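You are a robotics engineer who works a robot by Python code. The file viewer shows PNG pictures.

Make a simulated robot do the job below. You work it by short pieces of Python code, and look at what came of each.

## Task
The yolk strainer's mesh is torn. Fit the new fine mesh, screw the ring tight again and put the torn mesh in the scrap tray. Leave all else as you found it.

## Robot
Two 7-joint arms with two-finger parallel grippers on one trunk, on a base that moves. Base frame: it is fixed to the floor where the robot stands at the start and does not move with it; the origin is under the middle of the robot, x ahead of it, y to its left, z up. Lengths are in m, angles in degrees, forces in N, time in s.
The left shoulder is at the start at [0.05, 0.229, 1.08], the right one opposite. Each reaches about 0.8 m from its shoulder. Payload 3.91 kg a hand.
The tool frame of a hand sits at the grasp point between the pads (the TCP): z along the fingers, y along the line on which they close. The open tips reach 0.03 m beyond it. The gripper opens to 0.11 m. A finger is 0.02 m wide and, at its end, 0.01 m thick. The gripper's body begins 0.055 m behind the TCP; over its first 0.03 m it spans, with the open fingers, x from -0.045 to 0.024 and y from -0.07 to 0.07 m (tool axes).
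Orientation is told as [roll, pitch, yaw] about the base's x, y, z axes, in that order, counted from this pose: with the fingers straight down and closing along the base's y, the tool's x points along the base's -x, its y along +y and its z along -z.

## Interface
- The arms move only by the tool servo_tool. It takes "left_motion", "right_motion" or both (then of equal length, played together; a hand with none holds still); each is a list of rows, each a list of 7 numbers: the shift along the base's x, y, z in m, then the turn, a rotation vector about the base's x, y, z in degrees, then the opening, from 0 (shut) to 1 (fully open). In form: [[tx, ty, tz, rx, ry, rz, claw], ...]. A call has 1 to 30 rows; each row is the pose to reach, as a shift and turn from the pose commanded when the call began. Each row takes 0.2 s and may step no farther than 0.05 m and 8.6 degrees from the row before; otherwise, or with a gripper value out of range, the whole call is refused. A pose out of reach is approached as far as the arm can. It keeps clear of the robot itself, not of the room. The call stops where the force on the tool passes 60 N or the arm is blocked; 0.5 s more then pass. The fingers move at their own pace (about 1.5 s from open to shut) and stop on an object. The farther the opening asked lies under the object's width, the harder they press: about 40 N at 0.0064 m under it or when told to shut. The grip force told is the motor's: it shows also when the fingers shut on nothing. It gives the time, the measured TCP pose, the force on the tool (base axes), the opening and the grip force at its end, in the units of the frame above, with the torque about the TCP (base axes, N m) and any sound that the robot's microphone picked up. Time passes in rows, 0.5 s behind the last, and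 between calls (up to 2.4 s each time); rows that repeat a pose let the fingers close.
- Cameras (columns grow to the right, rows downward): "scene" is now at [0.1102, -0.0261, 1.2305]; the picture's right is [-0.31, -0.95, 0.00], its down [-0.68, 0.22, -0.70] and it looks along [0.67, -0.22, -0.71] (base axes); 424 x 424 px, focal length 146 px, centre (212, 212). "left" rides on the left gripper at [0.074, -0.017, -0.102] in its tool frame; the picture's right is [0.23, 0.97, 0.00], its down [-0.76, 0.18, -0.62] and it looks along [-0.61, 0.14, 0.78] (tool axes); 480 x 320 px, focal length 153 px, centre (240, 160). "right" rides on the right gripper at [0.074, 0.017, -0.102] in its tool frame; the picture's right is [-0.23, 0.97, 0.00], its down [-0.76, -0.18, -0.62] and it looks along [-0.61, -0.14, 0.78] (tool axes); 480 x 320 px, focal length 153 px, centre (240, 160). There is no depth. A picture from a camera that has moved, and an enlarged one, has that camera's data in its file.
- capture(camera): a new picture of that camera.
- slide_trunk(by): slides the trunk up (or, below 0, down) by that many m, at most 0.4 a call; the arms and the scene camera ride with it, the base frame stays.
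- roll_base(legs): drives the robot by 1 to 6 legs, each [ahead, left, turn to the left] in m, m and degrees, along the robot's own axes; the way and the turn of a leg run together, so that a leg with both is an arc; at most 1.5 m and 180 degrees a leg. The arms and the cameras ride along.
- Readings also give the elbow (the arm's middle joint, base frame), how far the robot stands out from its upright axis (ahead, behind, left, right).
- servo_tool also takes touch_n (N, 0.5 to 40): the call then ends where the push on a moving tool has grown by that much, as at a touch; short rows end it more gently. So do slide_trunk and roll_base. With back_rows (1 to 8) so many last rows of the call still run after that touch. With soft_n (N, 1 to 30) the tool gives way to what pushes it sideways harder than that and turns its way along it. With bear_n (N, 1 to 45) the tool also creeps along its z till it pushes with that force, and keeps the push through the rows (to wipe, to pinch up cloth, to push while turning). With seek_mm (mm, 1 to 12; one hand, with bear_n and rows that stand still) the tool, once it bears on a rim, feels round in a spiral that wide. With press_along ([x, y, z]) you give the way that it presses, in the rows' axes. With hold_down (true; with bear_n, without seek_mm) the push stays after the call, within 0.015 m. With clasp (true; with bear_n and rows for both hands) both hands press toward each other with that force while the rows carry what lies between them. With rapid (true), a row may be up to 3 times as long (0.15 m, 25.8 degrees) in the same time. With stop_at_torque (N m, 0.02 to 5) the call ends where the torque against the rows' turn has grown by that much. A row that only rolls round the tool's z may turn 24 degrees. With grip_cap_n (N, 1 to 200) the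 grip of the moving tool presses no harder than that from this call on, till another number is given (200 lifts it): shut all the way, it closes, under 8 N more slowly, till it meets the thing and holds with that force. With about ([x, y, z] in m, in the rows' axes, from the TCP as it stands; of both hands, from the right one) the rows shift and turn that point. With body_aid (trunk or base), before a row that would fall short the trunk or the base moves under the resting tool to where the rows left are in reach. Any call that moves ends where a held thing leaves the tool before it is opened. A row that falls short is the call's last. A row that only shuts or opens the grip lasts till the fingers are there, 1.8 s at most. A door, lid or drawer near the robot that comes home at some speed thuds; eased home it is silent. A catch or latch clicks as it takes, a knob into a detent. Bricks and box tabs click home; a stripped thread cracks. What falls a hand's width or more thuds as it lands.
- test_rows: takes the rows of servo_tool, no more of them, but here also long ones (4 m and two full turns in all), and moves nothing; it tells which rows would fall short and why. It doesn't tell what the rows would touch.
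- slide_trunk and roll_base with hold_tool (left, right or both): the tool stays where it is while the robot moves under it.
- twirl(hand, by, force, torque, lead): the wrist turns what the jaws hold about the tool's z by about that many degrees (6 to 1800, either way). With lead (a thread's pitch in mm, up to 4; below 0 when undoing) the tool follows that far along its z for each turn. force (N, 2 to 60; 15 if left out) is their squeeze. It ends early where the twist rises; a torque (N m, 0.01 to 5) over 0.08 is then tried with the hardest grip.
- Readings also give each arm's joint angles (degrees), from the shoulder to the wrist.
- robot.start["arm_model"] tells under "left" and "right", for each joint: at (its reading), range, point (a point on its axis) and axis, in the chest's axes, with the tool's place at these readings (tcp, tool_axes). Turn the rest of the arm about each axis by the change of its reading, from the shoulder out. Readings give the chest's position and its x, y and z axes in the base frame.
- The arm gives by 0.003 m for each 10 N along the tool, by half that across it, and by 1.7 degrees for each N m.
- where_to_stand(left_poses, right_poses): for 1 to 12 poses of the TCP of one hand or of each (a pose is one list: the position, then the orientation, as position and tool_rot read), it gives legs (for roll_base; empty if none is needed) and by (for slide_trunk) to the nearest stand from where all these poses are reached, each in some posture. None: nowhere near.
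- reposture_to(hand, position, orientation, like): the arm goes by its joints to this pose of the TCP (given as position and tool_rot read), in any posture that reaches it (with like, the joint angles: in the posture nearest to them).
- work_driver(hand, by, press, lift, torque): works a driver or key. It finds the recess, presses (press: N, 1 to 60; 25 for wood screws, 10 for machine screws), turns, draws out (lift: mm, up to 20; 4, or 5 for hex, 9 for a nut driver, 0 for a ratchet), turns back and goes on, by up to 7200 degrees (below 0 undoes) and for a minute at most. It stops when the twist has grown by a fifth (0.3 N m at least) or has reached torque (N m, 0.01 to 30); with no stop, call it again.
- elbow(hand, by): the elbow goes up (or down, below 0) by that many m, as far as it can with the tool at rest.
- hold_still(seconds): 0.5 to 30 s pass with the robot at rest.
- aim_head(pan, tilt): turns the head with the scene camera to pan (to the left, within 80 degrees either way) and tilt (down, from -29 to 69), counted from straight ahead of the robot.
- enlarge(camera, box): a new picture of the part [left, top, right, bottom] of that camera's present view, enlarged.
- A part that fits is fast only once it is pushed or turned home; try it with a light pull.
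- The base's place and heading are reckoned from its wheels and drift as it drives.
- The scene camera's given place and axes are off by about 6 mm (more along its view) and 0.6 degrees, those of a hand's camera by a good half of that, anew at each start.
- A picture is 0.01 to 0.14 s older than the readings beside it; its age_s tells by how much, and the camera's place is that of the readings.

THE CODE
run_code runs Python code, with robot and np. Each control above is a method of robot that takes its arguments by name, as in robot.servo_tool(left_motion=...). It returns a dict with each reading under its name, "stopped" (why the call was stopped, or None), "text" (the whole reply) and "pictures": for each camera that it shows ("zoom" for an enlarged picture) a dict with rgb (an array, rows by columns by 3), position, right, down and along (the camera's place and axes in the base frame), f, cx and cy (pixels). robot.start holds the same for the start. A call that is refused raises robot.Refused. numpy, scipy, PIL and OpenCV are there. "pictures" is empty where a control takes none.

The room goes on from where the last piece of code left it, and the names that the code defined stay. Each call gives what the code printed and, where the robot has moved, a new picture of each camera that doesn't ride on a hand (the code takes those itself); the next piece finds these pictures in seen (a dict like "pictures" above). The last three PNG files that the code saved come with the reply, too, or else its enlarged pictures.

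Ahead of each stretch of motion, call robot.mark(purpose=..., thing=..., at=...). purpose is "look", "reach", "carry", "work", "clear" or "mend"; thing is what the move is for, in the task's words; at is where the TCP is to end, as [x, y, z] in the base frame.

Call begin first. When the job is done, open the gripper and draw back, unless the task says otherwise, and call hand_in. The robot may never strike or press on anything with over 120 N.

Request:
begin()

```text
The code runs in /workdir/runs/start0.
time: 0.0
left_position: [0.4773, -0.0187, 1.0018]
left_tool_rot: [0.0, 0.0, 0.0]
left_wrist_force: [0.2, 0.0, -0.5]
left_ft_torque: [0.0, 0.0, 0.03]
left_finger_gap: 0.1104
left_gripper_force: 0.0
left_joint angles: [103.4, 7.7, -88.3, 75.6, -77.9, 96.6, -111.2]
left_elbow: [0.353, 0.2513, 1.1563]
right_position: [0.2107, -0.5512, 1.0621]
right_tool_rot: [0.0, -0.1, 0.0]
right_wrist_force: [0.2, -1.7, 0.5]
right_ft_torque: [-0.01, -0.01, -0.02]
right_finger_gap: 0.1099
right_gripper_force: 0.1
right_joint angles: [109.8, 6.8, 70.0, 106.0, 66.0, 100.5, 61.5]
right_elbow: [0.3371, -0.2829, 1.1872]
trunk travel left (down, up): [-0.3, 0.203]
robot x, y, heading: [0.0001, 0.0016, 0.2]
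stands out: [0.522, 0.295, 0.31, 0.621]
chest position: [0.0003, -0.0, 1.0797]
chest axes: [[1.0, 0.0, 0.0], [0.0, 1.0, 0.0], [0.0, 0.0, 1.0]]
head pan, tilt: [-17.9, 45.5]
at 0 s; pictures: scene
```

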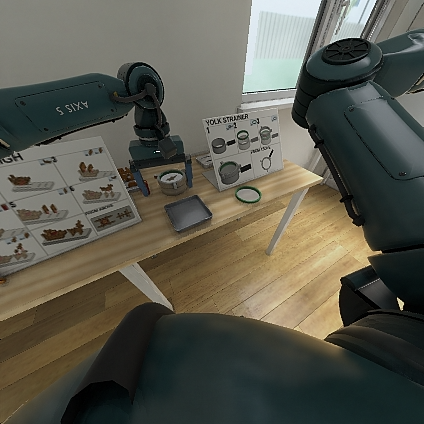

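```python
from PIL import Image
import os
def save(p,name,scale=1):
    im=Image.fromarray(np.asarray(p['rgb']).astype(np.uint8))
    if scale!=1: im=im.resize((int(im.width*scale),int(im.height*scale)),Image.LANCZOS)
    im.save(name)
def meta(p): return {k:(np.round(v,4).tolist() if not isinstance(v,(str,type(None))) else v) for k,v in p.items() if k!='rgb'}
print(robot.start.keys())
print(meta(robot.start['pictures']['scene']))
r=robot.enlarge(camera='scene',box=[195,100,295,200]); z1=r['pictures']['zoom']; print(meta(z1), z1['rgb'].shape); save(z1,'z1.png')
r=robot.enlarge(camera='scene',box=[140,140,280,240]); z2=r['pictures']['zoom']; save(z2,'z2.png')
r=robot.capture(camera='left'); L0=r['pictures']['left']; save(L0,'l0.png',2); print(meta(L0))
print(robot.start['arm_model'])
```

```text
dict_keys(['stopped', 'text', 'time', 'left_position', 'left_tool_rot', 'left_wrist_force', 'left_ft_torque', 'left_finger_gap', 'left_gripper_force', 'left_joint angles', 'left_elbow', 'right_position', 'right_tool_rot', 'right_wrist_force', 'right_ft_torque', 'right_finger_gap', 'right_gripper_force', 'right_joint angles', 'right_elbow', 'trunk travel left (down, up)', 'robot x, y, heading', 'stands out', 'chest position', 'chest axes', 'head pan, tilt', 'pictures', 'arm_model'])
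{'position': [0.1102, -0.0261, 1.2305], 'right': [-0.3076, -0.9515, 0.0], 'down': [-0.6783, 0.2193, -0.7013], 'along': [0.6673, -0.2157, -0.7129], 'f': 145.7, 'cx': 212.0, 'cy': 212.0, 'age_s': 0.096}
{'position': [0.1102, -0.0261, 1.2305], 'right': [-0.3076, -0.9515, 0.0], 'down': [-0.6783, 0.2193, -0.7013], 'along': [0.6673, -0.2157, -0.7129], 'f': 618.0, 'cx': 72.1, 'cy': 474.9, 'age_s': 0.096} (424, 424, 3)
{'position': [0.4041, -0.0364, 1.1028], 'right': [-0.2264, 0.9741, 0.0001], 'down': [0.7611, 0.1768, 0.6239], 'along': [0.6077, 0.1414, -0.7814], 'f': 152.8, 'cx': 240.0, 'cy': 160.0, 'age_s': 0.098}
{'left': {'at': [103.45, 7.75, -88.29, 75.58, -77.91, 96.64, -111.25], 'range': [[-66.0, 170.0], [-23.0, 147.0], [-147.0, 147.0], [2.0, 144.0], [-164.0, 164.0], [-115.0, 115.0], [-172.0, 172.0]], 'point': [[0.05, 0.1646, 0.0], [0.05, 0.229, 0.0], [0.1396, 0.2415, 0.0214], [0.3512, 0.251, 0.0726], [0.4039, 0.1697, 0.0879], [0.4773, -0.0192, 0.1115], [0.4774, -0.0192, 0.0565]], 'axis': [[0.0, -1.0, 0.0], [-0.2325, 0.0, 0.9726], [-0.9637, -0.1348, -0.2304], [0.2363, -0.0295, -0.9712], [-0.3602, 0.9257, -0.1158], [0.9319, 0.3627, 0.0002], [-0.0002, 0.0, 1.0]], 'slides': [False, False, False, False, False, False, False], 'tcp': [0.4774, -0.0192, -0.0785], 'tool_axes': [[-1.0, -0.0003, -0.0002], [-0.0003, 1.0, 0.0], [0.0002, 0.0, -1.0]]}, 'right': {'at': [109.77, 6.78, 69.98, 105.96, 66.0, 100.49, 61.52], 'range': [[-66.0, 170.0], [-23.0, 147.0], [-147.0, 147.0], [2.0, 144.0], [-164.0, 164.0], [-115.0, 115.0], [-172.0, 172.0]], 'point': [[0.05, -0.1646, 0.0], [0.05, -0.229, 0.0], [0.1369, -0.24, 0.0312], [0.3353, -0.2843, 0.1098], [0.307, -0.3747, 0.1353], [0.2114, -0.551, 0.1723], [0.2115, -0.551, 0.1173]], 'axis': [[0.0, -1.0, 0.0], [0.3383, 0.0, -0.941], [0.9344, -0.1181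, 0.336], [0.2798, -0.34, -0.8978], [-0.4687, -0.8645, 0.1813], [0.8792, -0.4764, 0.0015], [0.0017, 0.0, -1.0]], 'slides': [False, False, False, False, False, False, False], 'tcp': [0.2117, -0.551, -0.0177], 'tool_axes': [[-1.0, -0.0006, -0.0017], [-0.0006, 1.0, 0.0], [0.0017, 0.0, -1.0]]}}
at 0 s; pictures: z1.png, z2.png, l0.png
```

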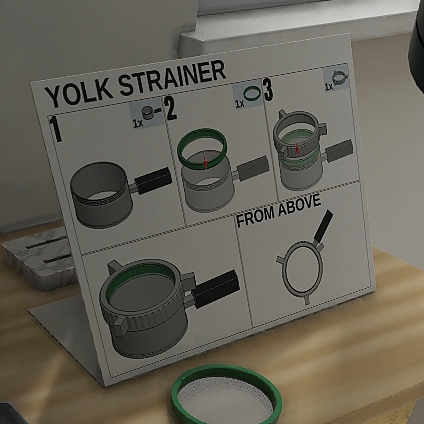

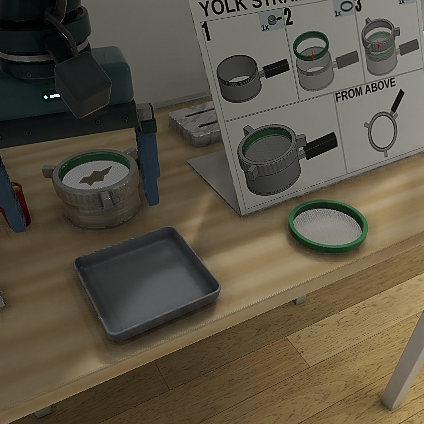

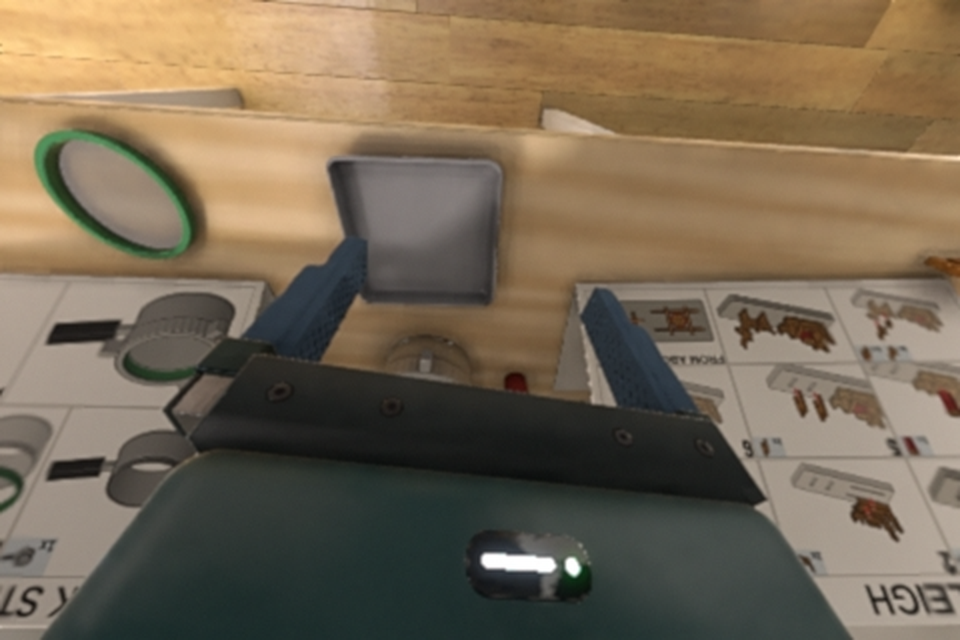

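```python
r=robot.enlarge(camera='scene',box=[150,155,200,205]); z3=r['pictures']['zoom']; save(z3,'z1.png',2)
r=robot.enlarge(camera='scene',box=[205,130,285,190]); z4=r['pictures']['zoom']; save(z4,'z2.png',2)
r=robot.capture(camera='right'); R0=r['pictures']['right']; save(R0,'r0.png',2); print(meta(R0))
```

```text
{'position': [0.1384, -0.5341, 1.1632], 'right': [0.2257, 0.9742, -0.0002], 'down': [0.7613, -0.1762, 0.6242], 'along': [0.608, -0.1409, -0.7813], 'f': 152.8, 'cx': 240.0, 'cy': 160.0, 'age_s': 0.094}
at 0 s; pictures: z1.png, z2.png, r0.png
```

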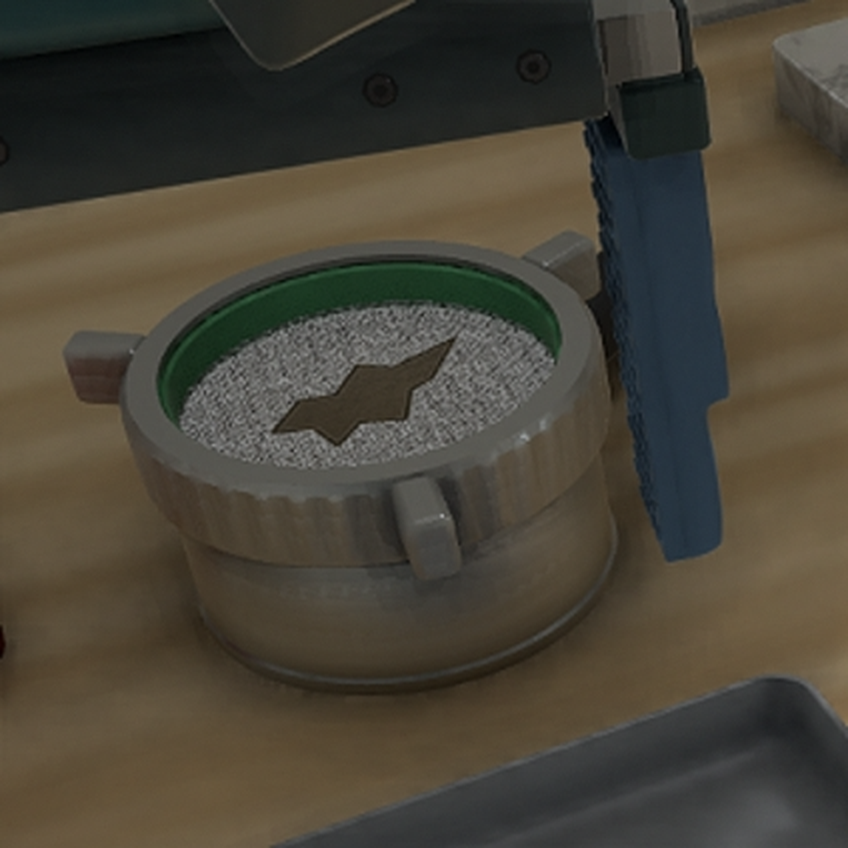

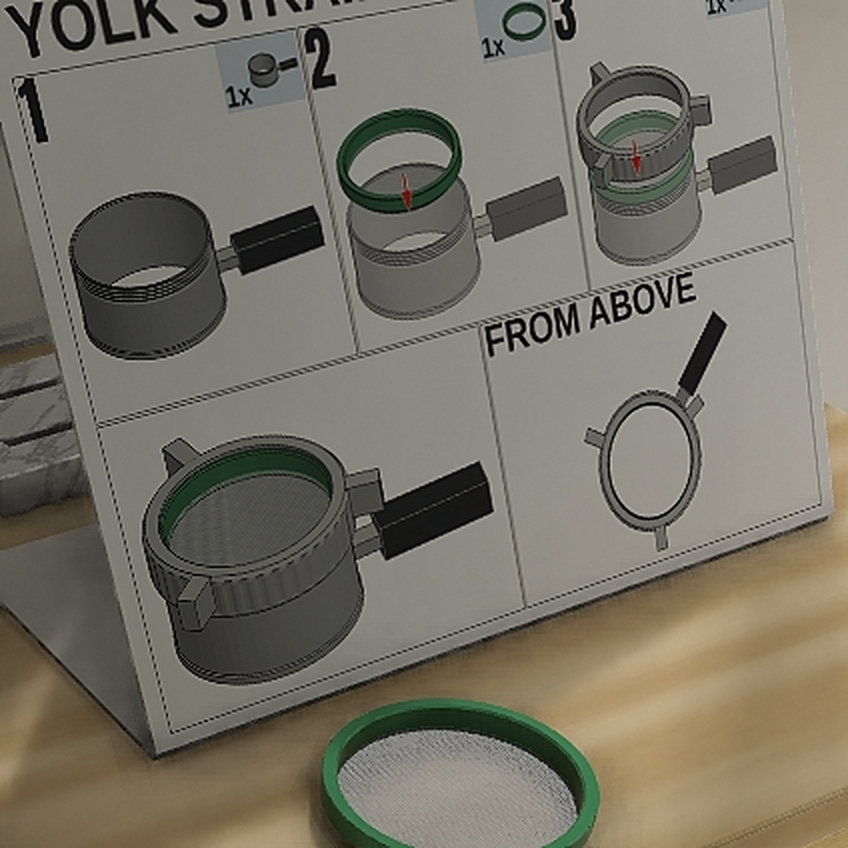

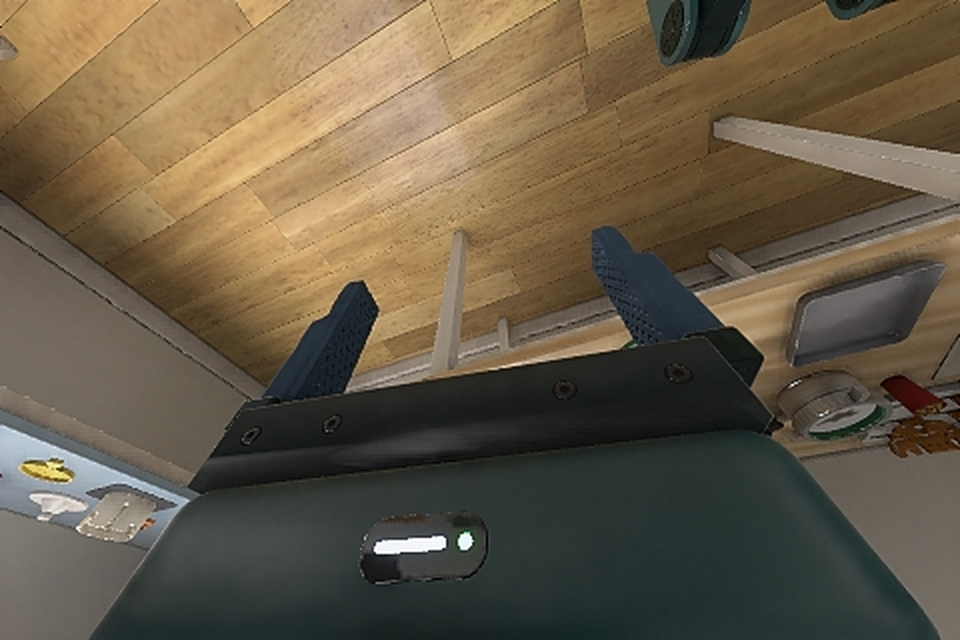

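```python
r=robot.enlarge(camera='right',box=[370,120,480,240]); zr=r['pictures']['zoom']; save(zr,'z1.png',2); print(meta(zr), zr['rgb'].shape)
r=robot.enlarge(camera='left',box=[150,60,280,210]); zl=r['pictures']['zoom']; save(zl,'z2.png',2); print(meta(zl), zl['rgb'].shape)
r=robot.enlarge(camera='scene',box=[100,130,240,240]); zs=r['pictures']['zoom']; save(zs,'z3.png',2); print(meta(zs), zs['rgb'].shape)
```

```text
{'position': [0.1384, -0.5341, 1.1632], 'right': [0.2257, 0.9742, -0.0002], 'down': [0.7613, -0.1762, 0.6242], 'along': [0.608, -0.1409, -0.7813], 'f': 407.5, 'cx': -160.0, 'cy': 106.7, 'age_s': 0.094} (320, 480, 3)
{'position': [0.4041, -0.0364, 1.1028], 'right': [-0.2264, 0.9741, 0.0001], 'down': [0.7611, 0.1768, 0.6239], 'along': [0.6077, 0.1414, -0.7814], 'f': 326.0, 'cx': 293.3, 'cy': 213.3, 'age_s': 0.098} (320, 480, 3)
{'position': [0.1102, -0.0261, 1.2305], 'right': [-0.3076, -0.9515, 0.0], 'down': [-0.6783, 0.2193, -0.7013], 'along': [0.6673, -0.2157, -0.7129], 'f': 441.4, 'cx': 339.2, 'cy': 293.8, 'age_s': 0.096} (424, 424, 3)
at 0 s; pictures: z1.png, z2.png, z3.png
```

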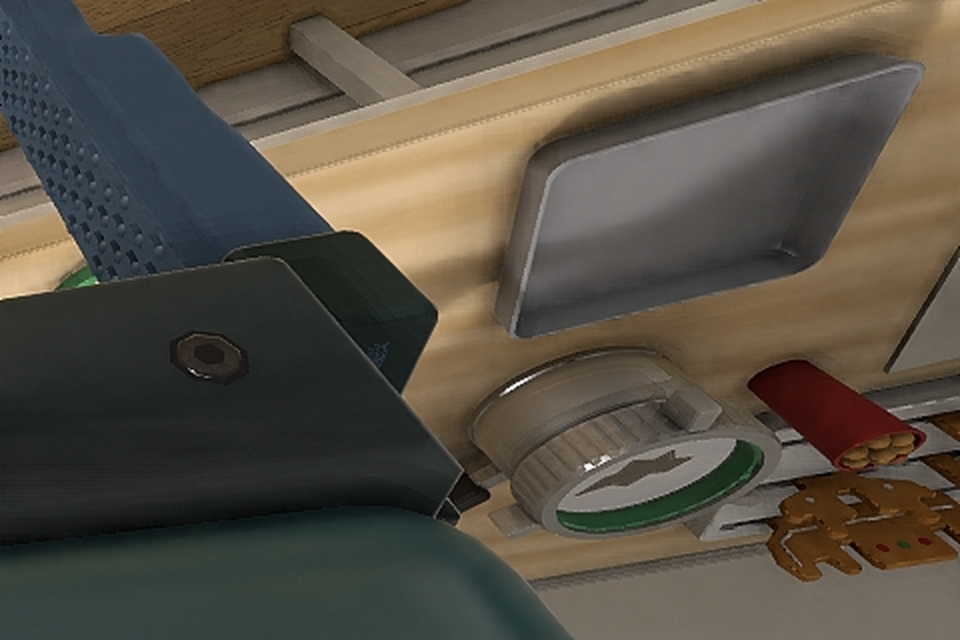

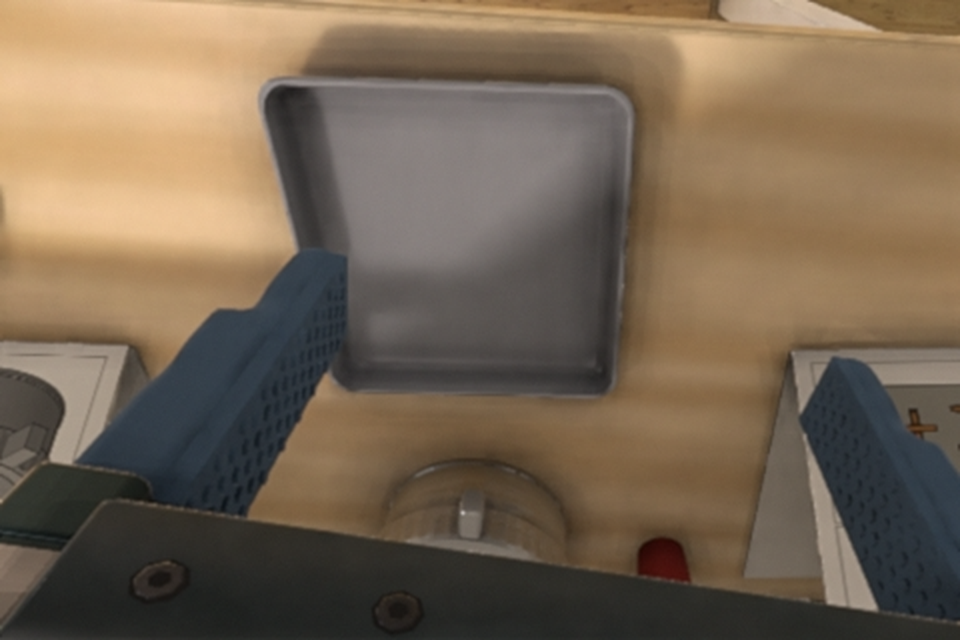

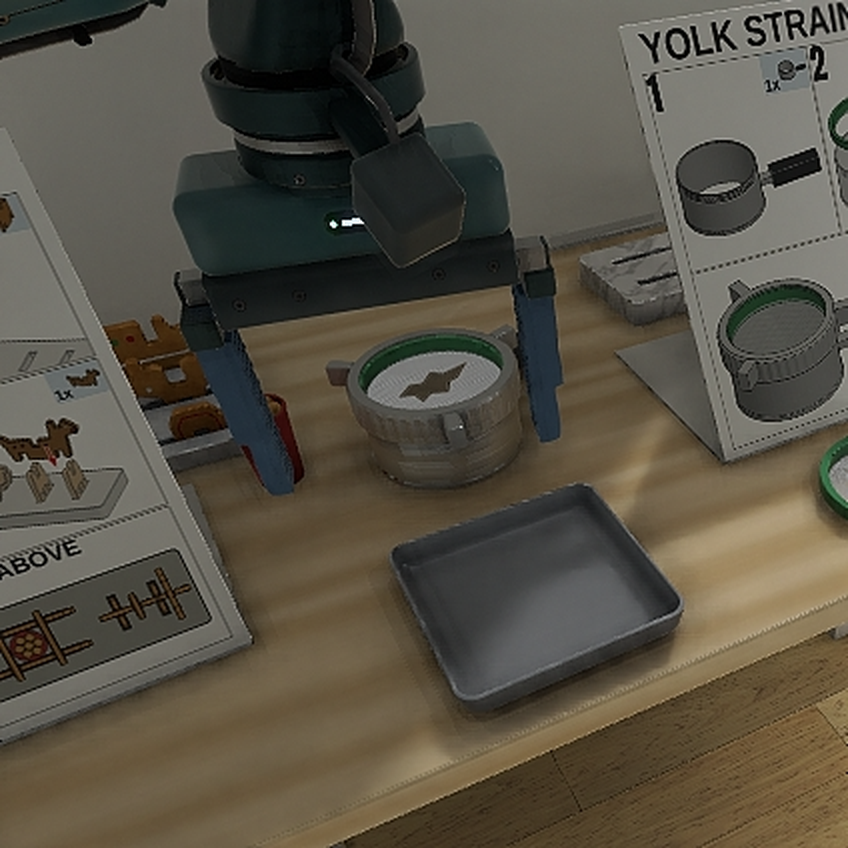

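```python
def ray(p,u,v,s=1):
    u=u/s; v=v/s
    d=np.array(p['along'])+np.array(p['right'])*(u-p['cx'])/p['f']+np.array(p['down'])*(v-p['cy'])/p['f']
    return np.array(p['position'],float), d/np.linalg.norm(d)
def tri(*rays):
    A=np.zeros((3,3)); b=np.zeros(3)
    for o,d in rays:
        M=np.eye(3)-np.outer(d,d); A+=M; b+=M@o
    x=np.linalg.solve(A,b)
    return np.round(x,4), [round(float(np.linalg.norm(np.cross(x-o,d))),4) for o,d in rays]
def onz(p,u,v,z,s=1):
    o,d=ray(p,u,v,s); return np.round(o+d*(z-o[2])/d[2],4)
def proj(p,X):
    X=np.asarray(X,float)-np.array(p['position'])
    w=X@np.array(p['along'])
    return np.stack([p['cx']+p['f']*(X@np.array(p['right']))/w, p['cy']+p['f']*(X@np.array(p['down']))/w],-1)
print('tray near-right',tri(ray(zs,682,607,2),ray(zl,268,85,2),ray(zr,554,165,2)))
print('tray near-left',tri(ray(zs,468,701,2),ray(zl,625,94,2),ray(zr,920,66,2)))
print('tray far-left',tri(ray(zs,393,551,2),ray(zl,612,392,2),ray(zr,808,267,2)))
print('tray far-right',tri(ray(zs,584,485,2),ray(zl,343,388,2),ray(zr,514,335,2)))
print('near lug top end',tri(ray(z3,435,518,2),ray(zl,470,510,2),ray(zr,715,410,2)))
print('tear tip right',tri(ray(z3,459,338,2),ray(zr,578,495,2)))
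print('tear tip left',tri(ray(z3,273,431,2),ray(zr,690,458,2)))
print('yolk card corner',tri(ray(zs,725,462,2),ray(zl,130,345,2)))
print('sleigh card corner',tri(ray(zs,251,642,2),ray(zl,791,351,2)))
print('far lug',tri(ray(z3,578,238,2),ray(zr,503,527,2)))
```

```text
tray near-right (array([ 0.4831, -0.1469,  0.8154]), [0.0023, 0.0037, 0.0029])
tray near-left (array([ 0.4535, -0.0059,  0.8157]), [0.0044, 0.0049, 0.0031])
tray far-left (array([0.5948, 0.0243, 0.8169]), [0.0025, 0.0046, 0.0026])
tray far-right (array([ 0.6228, -0.1163,  0.8174]), [0.0023, 0.0055, 0.004])
near lug top end (array([ 0.6488, -0.0381,  0.8677]), [0.001, 0.0039, 0.003])
tear tip right (array([ 0.7524, -0.0565,  0.8538]), [0.0008, 0.0008])
tear tip left (array([ 0.7253, -0.0014,  0.8513]), [0.0005, 0.0005])
yolk card corner (array([ 0.6471, -0.2399,  0.7908]), [0.0007, 0.0007])
sleigh card corner (array([0.5778, 0.1292, 0.7732]), [0.001, 0.001])
far lug (array([ 0.7778, -0.0967,  0.8611]), [0.0041, 0.0041])
at 0 s; pictures: none, as the robot has not moved
```

```python
from scipy.optimize import least_squares
def fitc(P):
    P=np.array(P)[:,:2]
    f=lambda c: np.linalg.norm(P-c[:2],axis=1)-c[2]
    s=least_squares(f,[*P.mean(0),0.04]); return np.round(s.x,4), np.round(s.fun,4)
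inner=[(157,395),(185,330),(260,280),(370,256),(480,268),(548,305),(563,350),(520,412),(440,451),(340,468),(240,461),(175,432)]
outer=[(128,400),(155,330),(240,272),(370,241),(490,253),(570,295),(596,345),(560,415),(470,462),(350,484),(230,477),(155,445)]
for z in (0.86,0.868,0.876):
    print(z,fitc([onz(z3,u,v,z,2) for u,v in inner]),fitc([onz(z3,u,v,z,2) for u,v in outer]))
innerR=[(556,513),(570,490),(620,460),(690,440),(745,437),(765,455),(745,487),(690,518),(620,535),(572,531)]
for z in (0.86,0.868,0.876):
    print('R',z,fitc([onz(zr,u,v,z,2) for u,v in innerR]))
print('lugs', [onz(z3,u,v,0.868,2) for u,v in [(68,340),(435,518),(578,238)]])
r=robot.enlarge(camera='scene',box=[228,175,268,215]); z5=r['pictures']['zoom']; save(z5,'z1.png',2)
r=robot.enlarge(camera='left',box=[0,50,120,140]); zl2=r['pictures']['zoom']; save(zl2,'z2.png',2)
```

```text
0.86 (array([ 0.7419, -0.0288,  0.0552]), array([-0.    , -0.001 ,  0.0005,  0.0003, -0.0009,  0.0001,  0.0005,
        0.0004, -0.0003, -0.001 ,  0.0001,  0.0012])) (array([ 0.7418, -0.0296,  0.0634]), array([ 0.0002, -0.0003,  0.0006,  0.0009, -0.0013, -0.0013,  0.0005,
        0.0019,  0.0003, -0.0015, -0.0006,  0.0005]))
0.868 (array([ 0.7283, -0.0287,  0.054 ]), array([ 0.    , -0.001 ,  0.0005,  0.0003, -0.0009,  0.0002,  0.0006,
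        0.0003, -0.0002, -0.001 ,  0.    ,  0.0012])) (array([ 0.7282, -0.0295,  0.0621]), array([ 0.0002, -0.0003,  0.0006,  0.0009, -0.0012, -0.0012,  0.0005,
        0.0019,  0.0004, -0.0015, -0.0006,  0.0005]))
0.876 (array([ 0.7146, -0.0287,  0.0528]), array([ 0.0001, -0.0009,  0.0004,  0.0003, -0.0008,  0.0001,  0.0005,
        0.0004, -0.0002, -0.001 ,  0.    ,  0.0011])) (array([ 0.7145, -0.0294,  0.0607]), array([ 0.0002, -0.0003,  0.0006,  0.0008, -0.0012, -0.0013,  0.0005,
        0.0018,  0.0003, -0.0014, -0.0006,  0.0005]))
R 0.86 (array([ 0.7428, -0.0195,  0.0563]), array([-0.0013,  0.0002,  0.0013,  0.0004,  0.001 , -0.0021, -0.0013,
        0.0022,  0.0014, -0.0017]))
R 0.868 (array([ 0.7269, -0.0331,  0.0548]), array([-0.0013,  0.0001,  0.0013,  0.0003,  0.0009, -0.0021, -0.0013,
        0.0022,  0.0014, -0.0016]))
R 0.876 (array([ 0.7109, -0.0467,  0.0533]), array([-0.0013,  0.0002,  0.0013,  0.0003,  0.0009, -0.002 , -0.0012,
        0.0021,  0.0013, -0.0015]))
lugs [array([0.7617, 0.0466, 0.868 ]), array([ 0.647 , -0.0373,  0.868 ]), array([ 0.7736, -0.0963,  0.868 ])]
at 0 s; pictures: z1.png, z2.png
```

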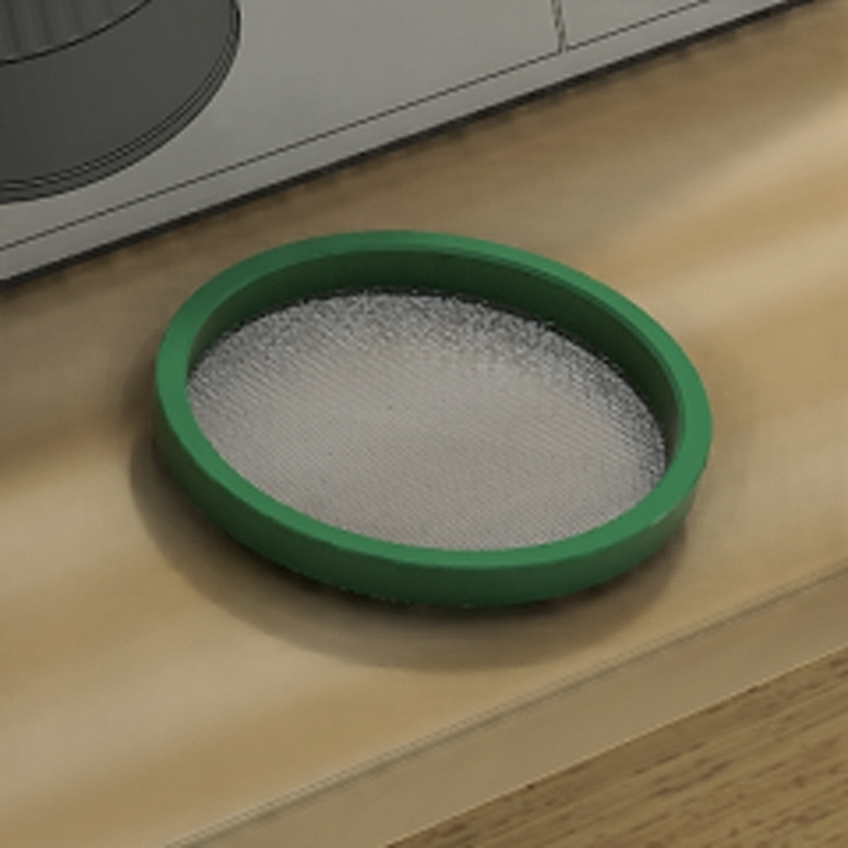

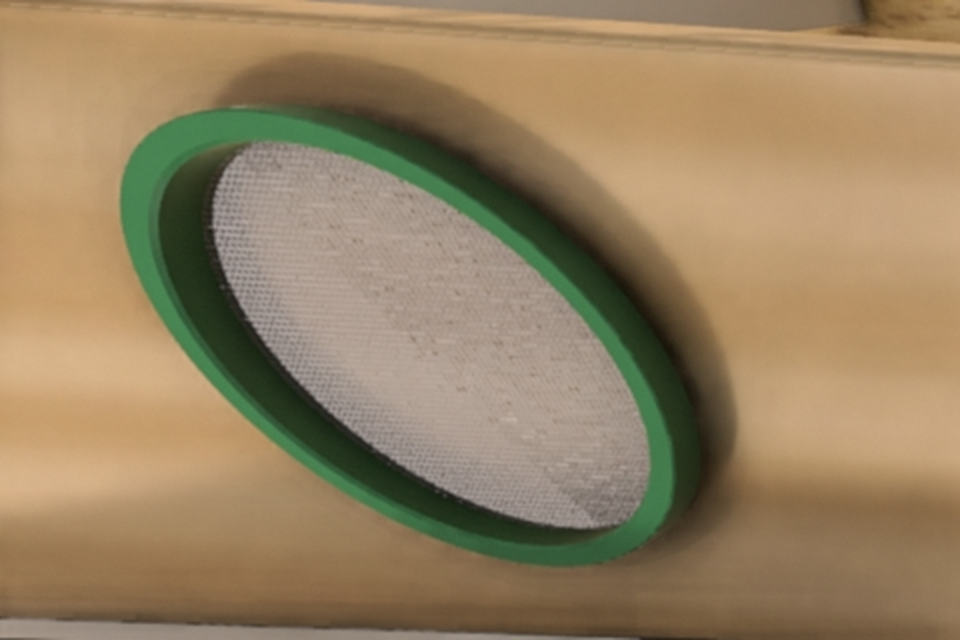

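```python
mi=[(186,385),(205,320),(280,268),(380,250),(490,258),(590,300),(660,365),(680,425),(650,485),(570,535),(470,550),(360,538),(260,490),(205,435)]
mo=[(157,380),(185,305),(270,248),(380,230),(500,243),(610,288),(685,355),(711,425),(680,500),(590,553),(470,570),(340,553),(230,498),(175,440)]
li=[(160,210),(180,165),(250,141),(350,157),(450,205),(550,285),(620,380),(650,460),(630,520),(570,545),(480,527),(370,475),(260,385),(185,285)]
lo=[(121,200),(150,135),(230,109),(350,130),(460,190),(570,275),(645,380),(673,470),(645,540),(570,566),(470,548),(350,490),(230,390),(150,285)]
for z in (0.80,0.81,0.82):
    print(z,fitc([onz(z5,u,v,z,2) for u,v in mi])[0],fitc([onz(z5,u,v,z,2) for u,v in mo])[0],fitc([onz(zl2,u,v,z,2) for u,v in li])[0],fitc([onz(zl2,u,v,z,2) for u,v in lo])[0])
S0=robot.start['pictures']['scene']
r=robot.enlarge(camera='scene',box=[170,90,330,250]); z6=r['pictures']['zoom']; save(z6,'z1.png',2)
r=robot.enlarge(camera='scene',box=[0,120,180,300]); z7=r['pictures']['zoom']; save(z7,'z2.png',2)
```

```text
0.8 [ 0.5776 -0.3577  0.0541] [ 0.5779 -0.3579  0.0611] [ 0.5761 -0.3551  0.0523] [ 0.577  -0.3563  0.0597]
0.81 [ 0.5668 -0.35    0.0529] [ 0.567  -0.3502  0.0596] [ 0.5704 -0.3445  0.0505] [ 0.5713 -0.3458  0.0577]
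0.82 [ 0.5559 -0.3423  0.0516] [ 0.5562 -0.3425  0.0582] [ 0.5647 -0.334   0.0488] [ 0.5656 -0.3352  0.0557]
at 0 s; pictures: z1.png, z2.png
```

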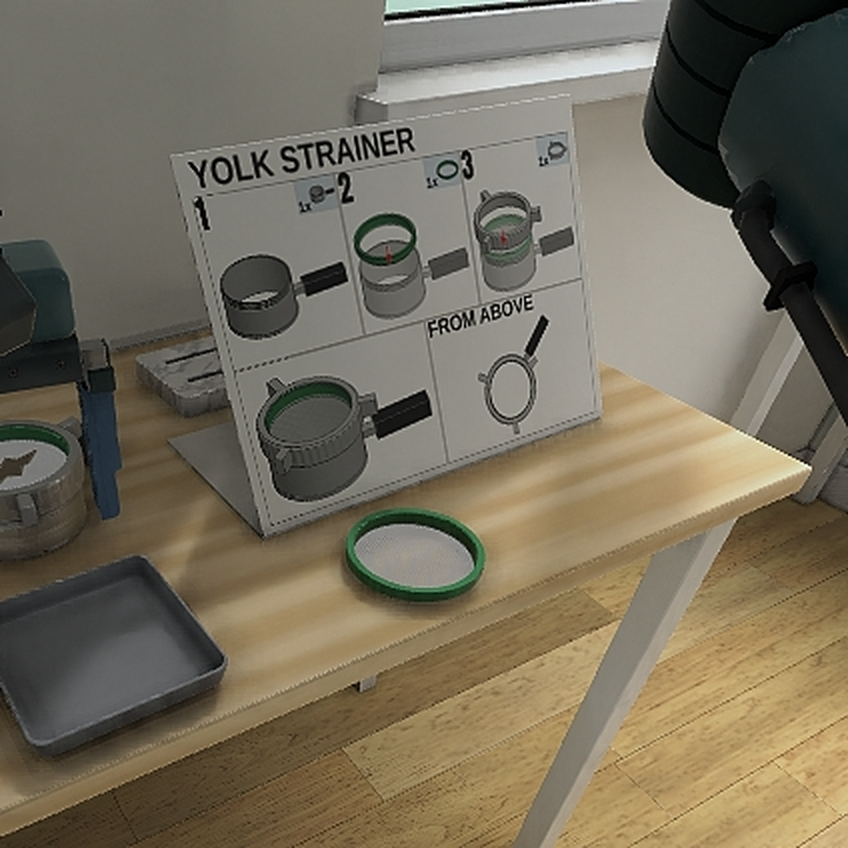

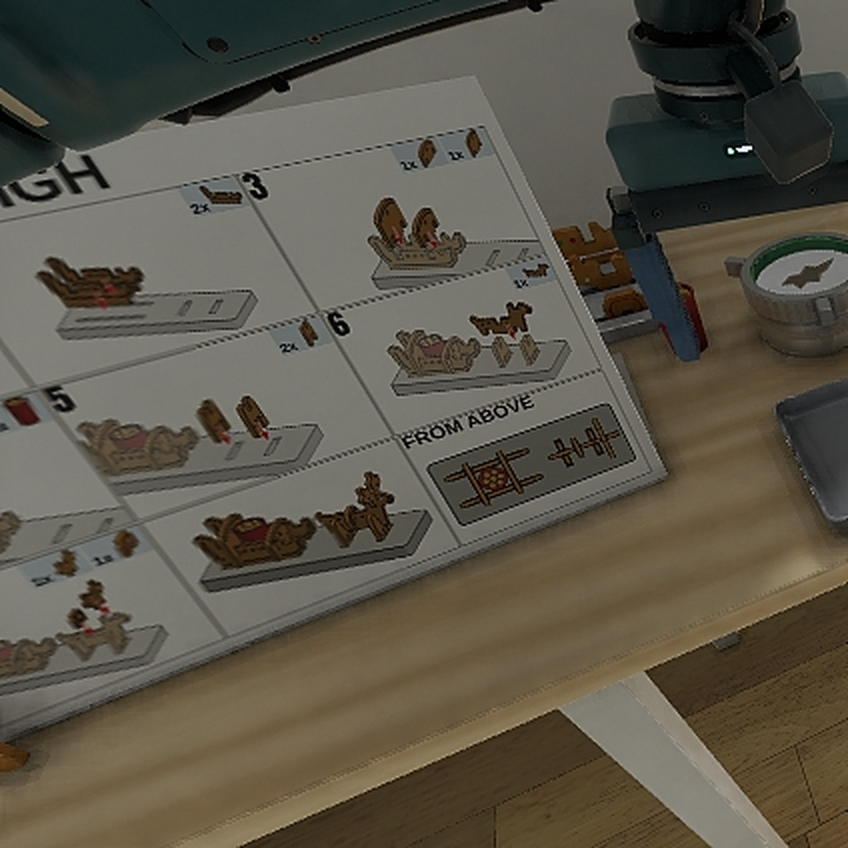

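```python
ZT=0.79
print('table edge', [onz(z6,u,v,ZT,2) for u,v in [(810,468),(400,645),(0,815),(605,365)]], onz(z7,300,812,ZT,2))
print('table back', onz(z6,120,358,ZT,2), onz(zs,560,255,ZT,2))
c1=onz(z6,263,537,ZT,2); c2=onz(z6,601,418,ZT,2); c3=onz(z6,168,440,ZT,2)
print('yolk card base',c1,c2,c3)
def on_plane(p,u,v,P0,n,s=1):
    o,d=ray(p,u,v,s); return np.round(o+d*((P0-o)@n)/(d@n),4)
e=(c2-c1); e/=np.linalg.norm(e); print(e)
print('top left',on_plane(z6,171,154,c1,e,2),'top right',on_plane(z6,570,95,c2,e,2))
s1=onz(z7,667,478,ZT,2); s2=onz(z7,0,733,ZT,2); e2=(s1-s2)/np.linalg.norm(s1-s2); print('sleigh',s1,s2,e2,on_plane(z7,476,75,s1,e2,2), onz(zl,746,577,ZT,2))
print('leg feet',onz(R0,720,128,0,2),onz(R0,460,232,0,2),onz(R0,715,255,0,2),onz(R0,503,320,0,2),onz(L0,548,112,0,2),onz(L0,240,98,0,2), onz(S0,268,254,0))
print('base wheels',onz(R0,680,60,0.02,2),onz(R0,850,15,0.02,2))
print('red cup',onz(zr,785,375,ZT,2),onz(zs,280,470,ZT,2),tri(ray(zr,880,450,2),ray(zs,262,405,2)))
print('marble',onz(z6,185,416,ZT,2),onz(z6,137,380,ZT,2))
print('handle',tri(ray(z3,603,300,2),ray(zr,470,492,2)))
print('body bottom',fitc([onz(z3,u,v,ZT,2) for u,v in [(200,620),(250,668),(330,690),(420,689),(520,660),(590,605),(618,545)]]))
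print(robot.where_to_stand(left_poses=[[0.66,-0.03,0.88,0,0,0],[0.73,0.04,0.88,0,0,-90]],right_poses=[[0.82,-0.12,0.85,0,0,-45],[0.573,-0.30,0.82,0,0,0]])['text'])
```

```text
table edge [array([ 0.5823, -0.8179,  0.79  ]), array([ 0.4805, -0.2952,  0.79  ]), array([0.4196, 0.028 , 0.79  ]), array([ 0.8446, -0.7648,  0.79  ])] [0.3531 0.3239 0.79  ]
table back [ 1.0497 -0.1934  0.79  ] [ 1.0567 -0.1937  0.79  ]
yolk card base [ 0.647  -0.2391  0.79  ] [ 0.7355 -0.677   0.79  ] [ 0.8401 -0.1998  0.79  ]
[ 0.19809583 -0.98018266  0.        ]
top left [ 0.805  -0.2072  1.0658] top right [ 0.8939 -0.645   1.0665]
sleigh [0.5585 0.124  0.79  ] [0.4642 0.5204 0.79  ] [ 0.23143251 -0.97285096  0.        ] [0.6807 0.1531 1.0729] [0.7613 0.1699 0.79  ]
leg feet [0.4426 0.1943 0.    ] [ 0.5911 -0.7204  0.    ] [0.9268 0.2875 0.    ] [ 1.0689 -0.6347  0.    ] [0.44   0.1811 0.    ] [ 0.6119 -0.7081  0.    ] [ 0.5856 -0.7229  0.    ]
base wheels [0.2325 0.0291 0.02  ] [0.2373 0.4544 0.02  ]
red cup [0.7426 0.1155 0.79  ] [0.7477 0.1051 0.79  ] (array([0.7284, 0.096 , 0.86  ]), [0.0017, 0.0017])
marble [ 0.8842 -0.2316  0.79  ] [ 0.9854 -0.2001  0.79  ]
handle (array([ 0.7757, -0.1011,  0.8379]), [0.0069, 0.0069])
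body bottom (array([ 0.7433, -0.0289,  0.062 ]), array([-0.    ,  0.    , -0.0002,  0.0002,  0.0004, -0.0007,  0.0003]))
legs: [[0.225, -0.075, 0.0], [0.0, 0.0, 15.0]]
by: 0.0
at 0 s; pictures: scene
```

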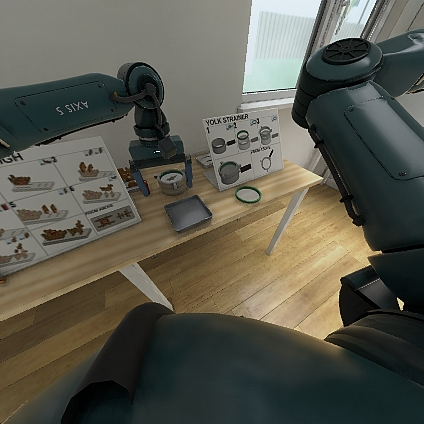

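```python
from scipy.spatial.transform import Rotation as Rot
AM=robot.start['arm_model']
R_DOWN=np.array([[-1,0,0],[0,1,0],[0,0,-1.]]).T
def Rtool(rpy): return Rot.from_euler('xyz',rpy,degrees=True).as_matrix()@R_DOWN
def rpy_of(R): return Rot.from_matrix(R@R_DOWN.T).as_euler('xyz',degrees=True)
def Rz(a): return Rot.from_euler('z',a,degrees=True).as_matrix()
def fk(hand,q):
    m=AM[hand]; R=np.eye(3); t=np.zeros(3); pts=[]
    for i in range(7):
        p=np.array(m['point'][i]); ax=np.array(m['axis'][i]); ax=ax/np.linalg.norm(ax)
        pts.append(R@p+t)
        Ri=Rot.from_rotvec(ax*np.radians(q[i]-m['at'][i])).as_matrix()
        t=R@(p-Ri@p)+t; R=R@Ri
    return R@np.array(m['tcp'])+t, R@np.array(m['tool_axes']).T, np.array(pts)
def ik(hand,P,R,q0,chest,head,w=0.02,elbow_z=None):
    Rc=Rz(head); Pl=Rc.T@(np.array(P)-chest); Rl=Rc.T@R
    rg=np.array(AM[hand]['range']); q0=np.clip(q0,rg[:,0]+1,rg[:,1]-1)
    def f(q):
        p,r,pts=fk(hand,q)
        o=[*(p-Pl)*100,*Rot.from_matrix(r@Rl.T).as_rotvec()*20,*(np.radians(q-q0)*w)]
        if elbow_z is not None: o.append((pts[3][2]+chest[2]-elbow_z)*1)
        return o
    s=least_squares(f,q0,bounds=(rg[:,0],rg[:,1]))
    p,r,pts=fk(hand,s.x)
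    return s.x,np.linalg.norm(p-Pl),np.degrees(Rot.from_matrix(r@Rl.T).magnitude()),pts@Rc.T+chest
def segd(P,A,B):
    t=np.clip((P-A)@(B-A)/((B-A)@(B-A)),0,1); return np.linalg.norm(P-A-np.outer(t,B-A),axis=1).min()
def card(b0,b1,t0,t1):
    b0,b1,t0,t1=map(np.array,(b0,b1,t0,t1))
    return np.array([(b0*(1-s)+b1*s)*(1-t)+(t0*(1-s)+t1*s)*t for s in np.linspace(0,1,40) for t in np.linspace(0,1,30)])
CY=card(c1,c2,[0.805,-0.2072,1.066],[0.894,-0.645,1.066]); CS=card(s1,s2,[0.70,0.155,1.07],[0.606,0.552,1.07])
CARDS=np.vstack([CY,CS])
C=np.array([0.73,-0.03])
def holdR(phi,tilt):
    # fingers point toward the centre and down; camera on top
    d=np.array([np.cos(np.radians(phi)),np.sin(np.radians(phi)),0]); t=np.radians(tilt)
    z=-d*np.sin(t)+np.array([0,0,-np.cos(t)]); x=-d*np.cos(t)+np.array([0,0,np.sin(t)])
    return np.array([x,np.cross(z,x),z]).T
for cz in (1.16,1.22,1.27):
    chest=np.array([0.26,-0.21,cz]); print('cz',cz)
    q=np.array(AM['left']['at']); 
    for th in (40,70,100,130,160,187):
        P=[*(C+0.073*np.array([np.cos(np.radians(th)),np.sin(np.radians(th))])),0.882]
        q,e,er,pts=ik('left',P,Rtool([0,0,th]),q,chest,11.6)
        print(' L',th,np.round(q),round(e,4),round(er,1),np.round(pts[3],3),round(segd(CARDS,pts[3],pts[5]),3))
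    q=np.array([60,10,70,90,70,60,0.])
    for nm,P,R in [('hold',[*(C+0.135*np.array([np.cos(np.radians(228)),np.sin(np.radians(228))])),0.855],holdR(228,35)),('old',[0.69,-0.07,0.885],Rtool([0,0,135])),('tray',[0.50,-0.10,0.84],Rtool([0,0,135])),('new',[0.533,-0.39,0.83],Rtool([0,0,135]))]:
        q,e,er,pts=ik('right',P,R,q,chest,11.6)
        print(' R',nm,np.round(q),round(e,4),round(er,1),np.round(pts[3],3),round(segd(CARDS,pts[3],pts[5]),3))
print(robot.test_rows(left_motion=[[0.0,0,0.0,0,0,175,1]])['text'])
```

```text
cz 1.16
 L 40 [  85.   20.  -99.   67.  -90.   78. -104.] 0.0 0.0 [0.535 0.171 1.132] 0.079
 L 70 [  86.   28. -100.   78.  -91.   78.  -71.] 0.0 0.0 [0.514 0.206 1.136] 0.069
 L 100 [  86.   34. -100.   89.  -93.   78.  -36.] 0.0 0.0 [0.493 0.232 1.137] 0.078
 L 130 [  85.   37. -100.   98.  -96.   78.    1.] 0.0 0.0 [0.483 0.242 1.136] 0.1
 L 160 [ 84.  35. -99. 104. -98.  79.  38.] 0.0 0.0 [0.489 0.235 1.13 ] 0.123
 L 187 [ 83.  30. -98. 103. -99.  81.  70.] 0.0 0.0 [0.505 0.215 1.123] 0.134
 R hold [ -8. -23. -25. 121. 164.  88. -24.] 0.0036 3.4 [ 0.309 -0.302  0.878] 0.19
 R old [ 26. -23. -29.  89. 164. 115.  85.] 0.0232 10.9 [ 0.464 -0.269  0.914] 0.176
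 R tray [-10. -23. -45. 114. 153. 115.  87.] 0.0121 5.1 [ 0.293 -0.3    0.882] 0.278
 R new [-20. -23.   8. 144. 158. 115.  30.] 0.0096 3.5 [ 0.255 -0.324  0.884] 0.243
cz 1.22
 L 40 [  80.   18. -101.   62.  -92.   73. -106.] 0.0 0.0 [0.537 0.159 1.162] 0.089
 L 70 [  80.   26. -101.   73.  -94.   72.  -73.] 0.0 0.0 [0.516 0.196 1.165] 0.076
 L 100 [  79.   32. -101.   85.  -98.   72.  -37.] 0.0 0.0 [0.496 0.223 1.166] 0.082
 L 130 [  78.   35. -101.   94. -101.   73.    0.] 0.0 0.0 [0.485 0.234 1.161] 0.104
 L 160 [  76.   33.  -99.   99. -105.   76.   37.] 0.0 0.0 [0.488 0.227 1.151] 0.128
 L 187 [  74.   29.  -97.   99. -107.   78.   68.] 0.0 0.0 [0.5   0.208 1.138] 0.141
 R hold [-12. -23. -21. 114. 164.  76. -25.] 0.0047 4.4 [ 0.288 -0.308  0.94 ] 0.192
 R old [ 23. -23. -27.  82. 164. 109.  85.] 0.0185 7.8 [ 0.453 -0.272  0.968] 0.182
 R tray [ -6. -18. -44. 105. 161. 113.  94.] 0.0 0.0 [ 0.318 -0.318  0.93 ] 0.277
 R new [-21. -21.  11. 135. 164. 109.  33.] 0.0 0.0 [ 0.248 -0.336  0.942] 0.238
cz 1.27
 L 40 [  75.   15. -102.   55.  -93.   68. -109.] 0.0 0.0 [0.537 0.143 1.185] 0.1
 L 70 [  75.   23. -103.   67.  -96.   68.  -75.] 0.0 0.0 [0.518 0.182 1.189] 0.083
 L 100 [  74.   29. -103.   79. -101.   68.  -38.] 0.0 0.0 [0.498 0.211 1.189] 0.086
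 L 130 [  72.   33. -101.   89. -105.   69.   -1.] 0.0 0.0 [0.485 0.223 1.183] 0.107
 L 160 [  69.   31.  -99.   94. -110.   72.   35.] 0.0 0.0 [0.485 0.218 1.17 ] 0.133
 L 187 [  67.   27.  -96.   94. -113.   75.   66.] 0.0 0.0 [0.493 0.199 1.155] 0.148
 R hold [  76.  -23.  147.   79.  129.   75. -136.] 0.1165 31.0 [ 0.604 -0.26   1.183] 0.042
 R old [ 67. -23. 147.   2.  37.  80.  77.] 0.0688 18.7 [ 0.587 -0.263  1.14 ] 0.085
 R tray [ 50. -23. 147.   2.  40.  82.  75.] 0.1404 38.2 [ 0.539 -0.273  1.07 ] 0.088
 R new [ 84. -23. 147. 123. 129.  57. -61.] 0.0401 10.9 [ 0.613 -0.258  1.224] 0.231
every row is in reach
at 0 s; pictures: scene
```

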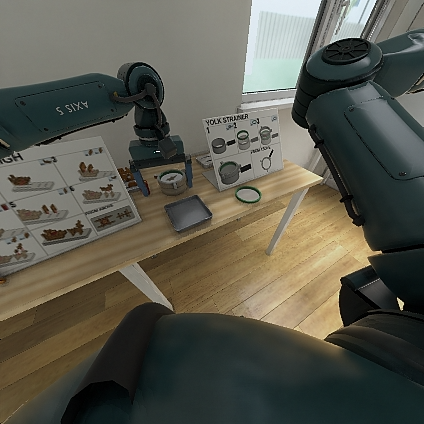

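```python
def pol(r,th,z,c=None):
    c=C if c is None else c
    return np.array([c[0]+r*np.cos(np.radians(th)),c[1]+r*np.sin(np.radians(th)),z])
for cz in (1.2,1.26):
    chest=np.array([0.25,-0.21,cz]); print('cz',cz)
    q=np.array([75,30,-100,95,-100,70,0.])
    for nm,P,R in [('hold',pol(0.135,228,0.855),holdR(228,35)),('hold20',pol(0.135,228,0.855),holdR(228,20)),('old',[0.69,-0.07,0.885],Rtool([0,0,225])),('tray',[0.50,-0.10,0.84],Rtool([0,0,225])),('new',[0.533,-0.39,0.83],Rtool([0,0,225])),('old135',[0.69,-0.07,0.885],Rtool([0,0,135])),('new135',[0.533,-0.39,0.83],Rtool([0,0,135])),('ready',[0.5,-0.35,1.05],Rtool([0,0,225]))]:
        q,e,er,pts=ik('right',P,R,q,chest,11.6)
        print(' R',nm,np.round(rpy_of(R)),np.round(q),round(e,4),round(er,1),np.round(pts[3],3),round(segd(CARDS,pts[3],pts[5]),3))
```

```text
cz 1.2
 R hold [   0.   35. -132.] [  51.   29.  -87.  115. -155.   67.   54.] 0.0 0.0 [ 0.586 -0.511  1.025] 0.179
 R hold20 [   0.   20. -132.] [  56.   24.  -85.  109. -137.   78.   48.] 0.0 0.0 [ 0.604 -0.479  1.038] 0.164
 R old [   0.    0. -135.] [  64.    3.  -78.   74. -118.   93.   35.] 0.0 0.0 [ 0.62  -0.362  1.069] 0.13
 R tray [   0.    0. -135.] [  50.    6.  -88.  106. -129.   98.   64.] 0.0 0.0 [ 0.58  -0.388  1.001] 0.188
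 R new [   0.    0. -135.] [  47.   67.  -90.  137. -131.   76.   41.] 0.0 0.0 [ 0.5   -0.676  1.106] 0.238
 R old135 [  0.   0. 135.] [  59.    1.  -70.   74. -125.   98.  122.] 0.0 0.0 [ 0.607 -0.358  1.047] 0.131
 R new135 [  0.   0. 135.] [  37.   67.  -80.  137. -132.   79.  129.] 0.0 0.0 [ 0.486 -0.678  1.091] 0.238
 R ready [   0.    0. -135.] [ 66.  48. -53. 144. -77. 115.  62.] 0.0276 7.1 [ 0.589 -0.599  1.122] 0.278
cz 1.26
 R hold [   0.   35. -132.] [  44.   28.  -87.  107. -162.   60.   53.] 0.0 0.0 [ 0.564 -0.509  1.056] 0.18
 R hold20 [   0.   20. -132.] [  49.   22.  -86.  101. -144.   71.   45.] 0.0 0.0 [ 0.583 -0.477  1.068] 0.168
 R old [   0.    0. -135.] [  58.    1.  -78.   68. -124.   87.   31.] 0.0 0.0 [ 0.602 -0.357  1.099] 0.142
 R tray [   0.    0. -135.] [  43.    6.  -89.   99. -137.   93.   58.] 0.0 0.0 [ 0.554 -0.396  1.031] 0.225
 R new [   0.    0. -135.] [  40.   63.  -92.  127. -138.   70.   41.] 0.0 0.0 [ 0.499 -0.665  1.137] 0.238
 R old135 [  0.   0. 135.] [  52.   -1.  -69.   68. -133.   92.  117.] 0.0 0.0 [ 0.585 -0.352  1.076] 0.144
 R new135 [  0.   0. 135.] [  28.   62.  -78.  127. -140.   74.  126.] 0.0 0.0 [ 0.475 -0.668  1.118] 0.238
 R ready [   0.    0. -135.] [ 48.  48. -53. 144. -96. 115.  54.] 0.0283 7.7 [ 0.557 -0.606  1.124] 0.308
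at 0 s; pictures: none, as the robot has not moved
```

```python
def show(r,keys=None):
    for k,v in r.items():
        if k in ('pictures','text','arm_model'): continue
        if keys and not any(s in k for s in keys): continue
        print(k,':',v)
robot.mark(purpose='reach',thing='yolk strainer',at=[0.477,-0.019,1.16])
r=robot.slide_trunk(by=0.16); print(r['text'])
r=robot.enlarge(camera='scene',box=[140,175,220,255]); za=r['pictures']['zoom']; save(za,'z1.png',2); print(meta(za))
r=robot.enlarge(camera='left',box=[130,90,290,210]); zb=r['pictures']['zoom']; save(zb,'z2.png',2); print(meta(zb))
```

```text
time: 2.6
left_position: [0.4781, -0.0199, 1.1602]
left_tool_rot: [0.0, 0.0, 0.0]
left_wrist_force: [-0.1, -0.2, -0.5]
left_ft_torque: [0.02, 0.01, 0.01]
left_finger_gap: 0.1104
left_gripper_force: 0.1
left_joint angles: [103.5, 7.7, -88.2, 75.5, -77.8, 96.8, -111.3]
left_elbow: [0.3528, 0.2537, 1.3132]
right_position: [0.2114, -0.5508, 1.2208]
right_tool_rot: [0.0, -0.1, 0.0]
right_wrist_force: [-0.2, 0.4, 0.0]
right_ft_torque: [0.01, 0.0, -0.03]
right_finger_gap: 0.1099
right_gripper_force: 0.0
right_joint angles: [110.0, 6.7, 69.9, 105.8, 65.8, 100.5, 61.6]
right_elbow: [0.3358, -0.2857, 1.3506]
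trunk travel left (down, up): [-0.46, 0.043]
robot x, y, heading: [0.0001, 0.0016, 0.2]
stands out: [0.523, 0.295, 0.31, 0.621]
chest position: [0.0011, -0.0007, 1.2378]
chest axes: [[1.0, 0.0, -0.0002], [0.0, 1.0, 0.0], [0.0002, 0.0, 1.0]]
head pan, tilt: [-17.9, 45.5]
{'position': [0.1104, -0.0262, 1.389], 'right': [-0.3076, -0.9515, 0.0], 'down': [-0.6785, 0.2193, -0.7011], 'along': [0.6671, -0.2157, -0.7131], 'f': 772.5, 'cx': 381.6, 'cy': 196.1, 'age_s': 0.093}
{'position': [0.4032, -0.0376, 1.2604], 'right': [-0.2262, 0.9741, -0.0006], 'down': [0.7629, 0.1775, 0.6217], 'along': [0.6056, 0.1402, -0.7833], 'f': 407.5, 'cx': 320.0, 'cy': 186.7, 'age_s': 0.095}
at 3 s; pictures: scene, z1.png, z2.png
```

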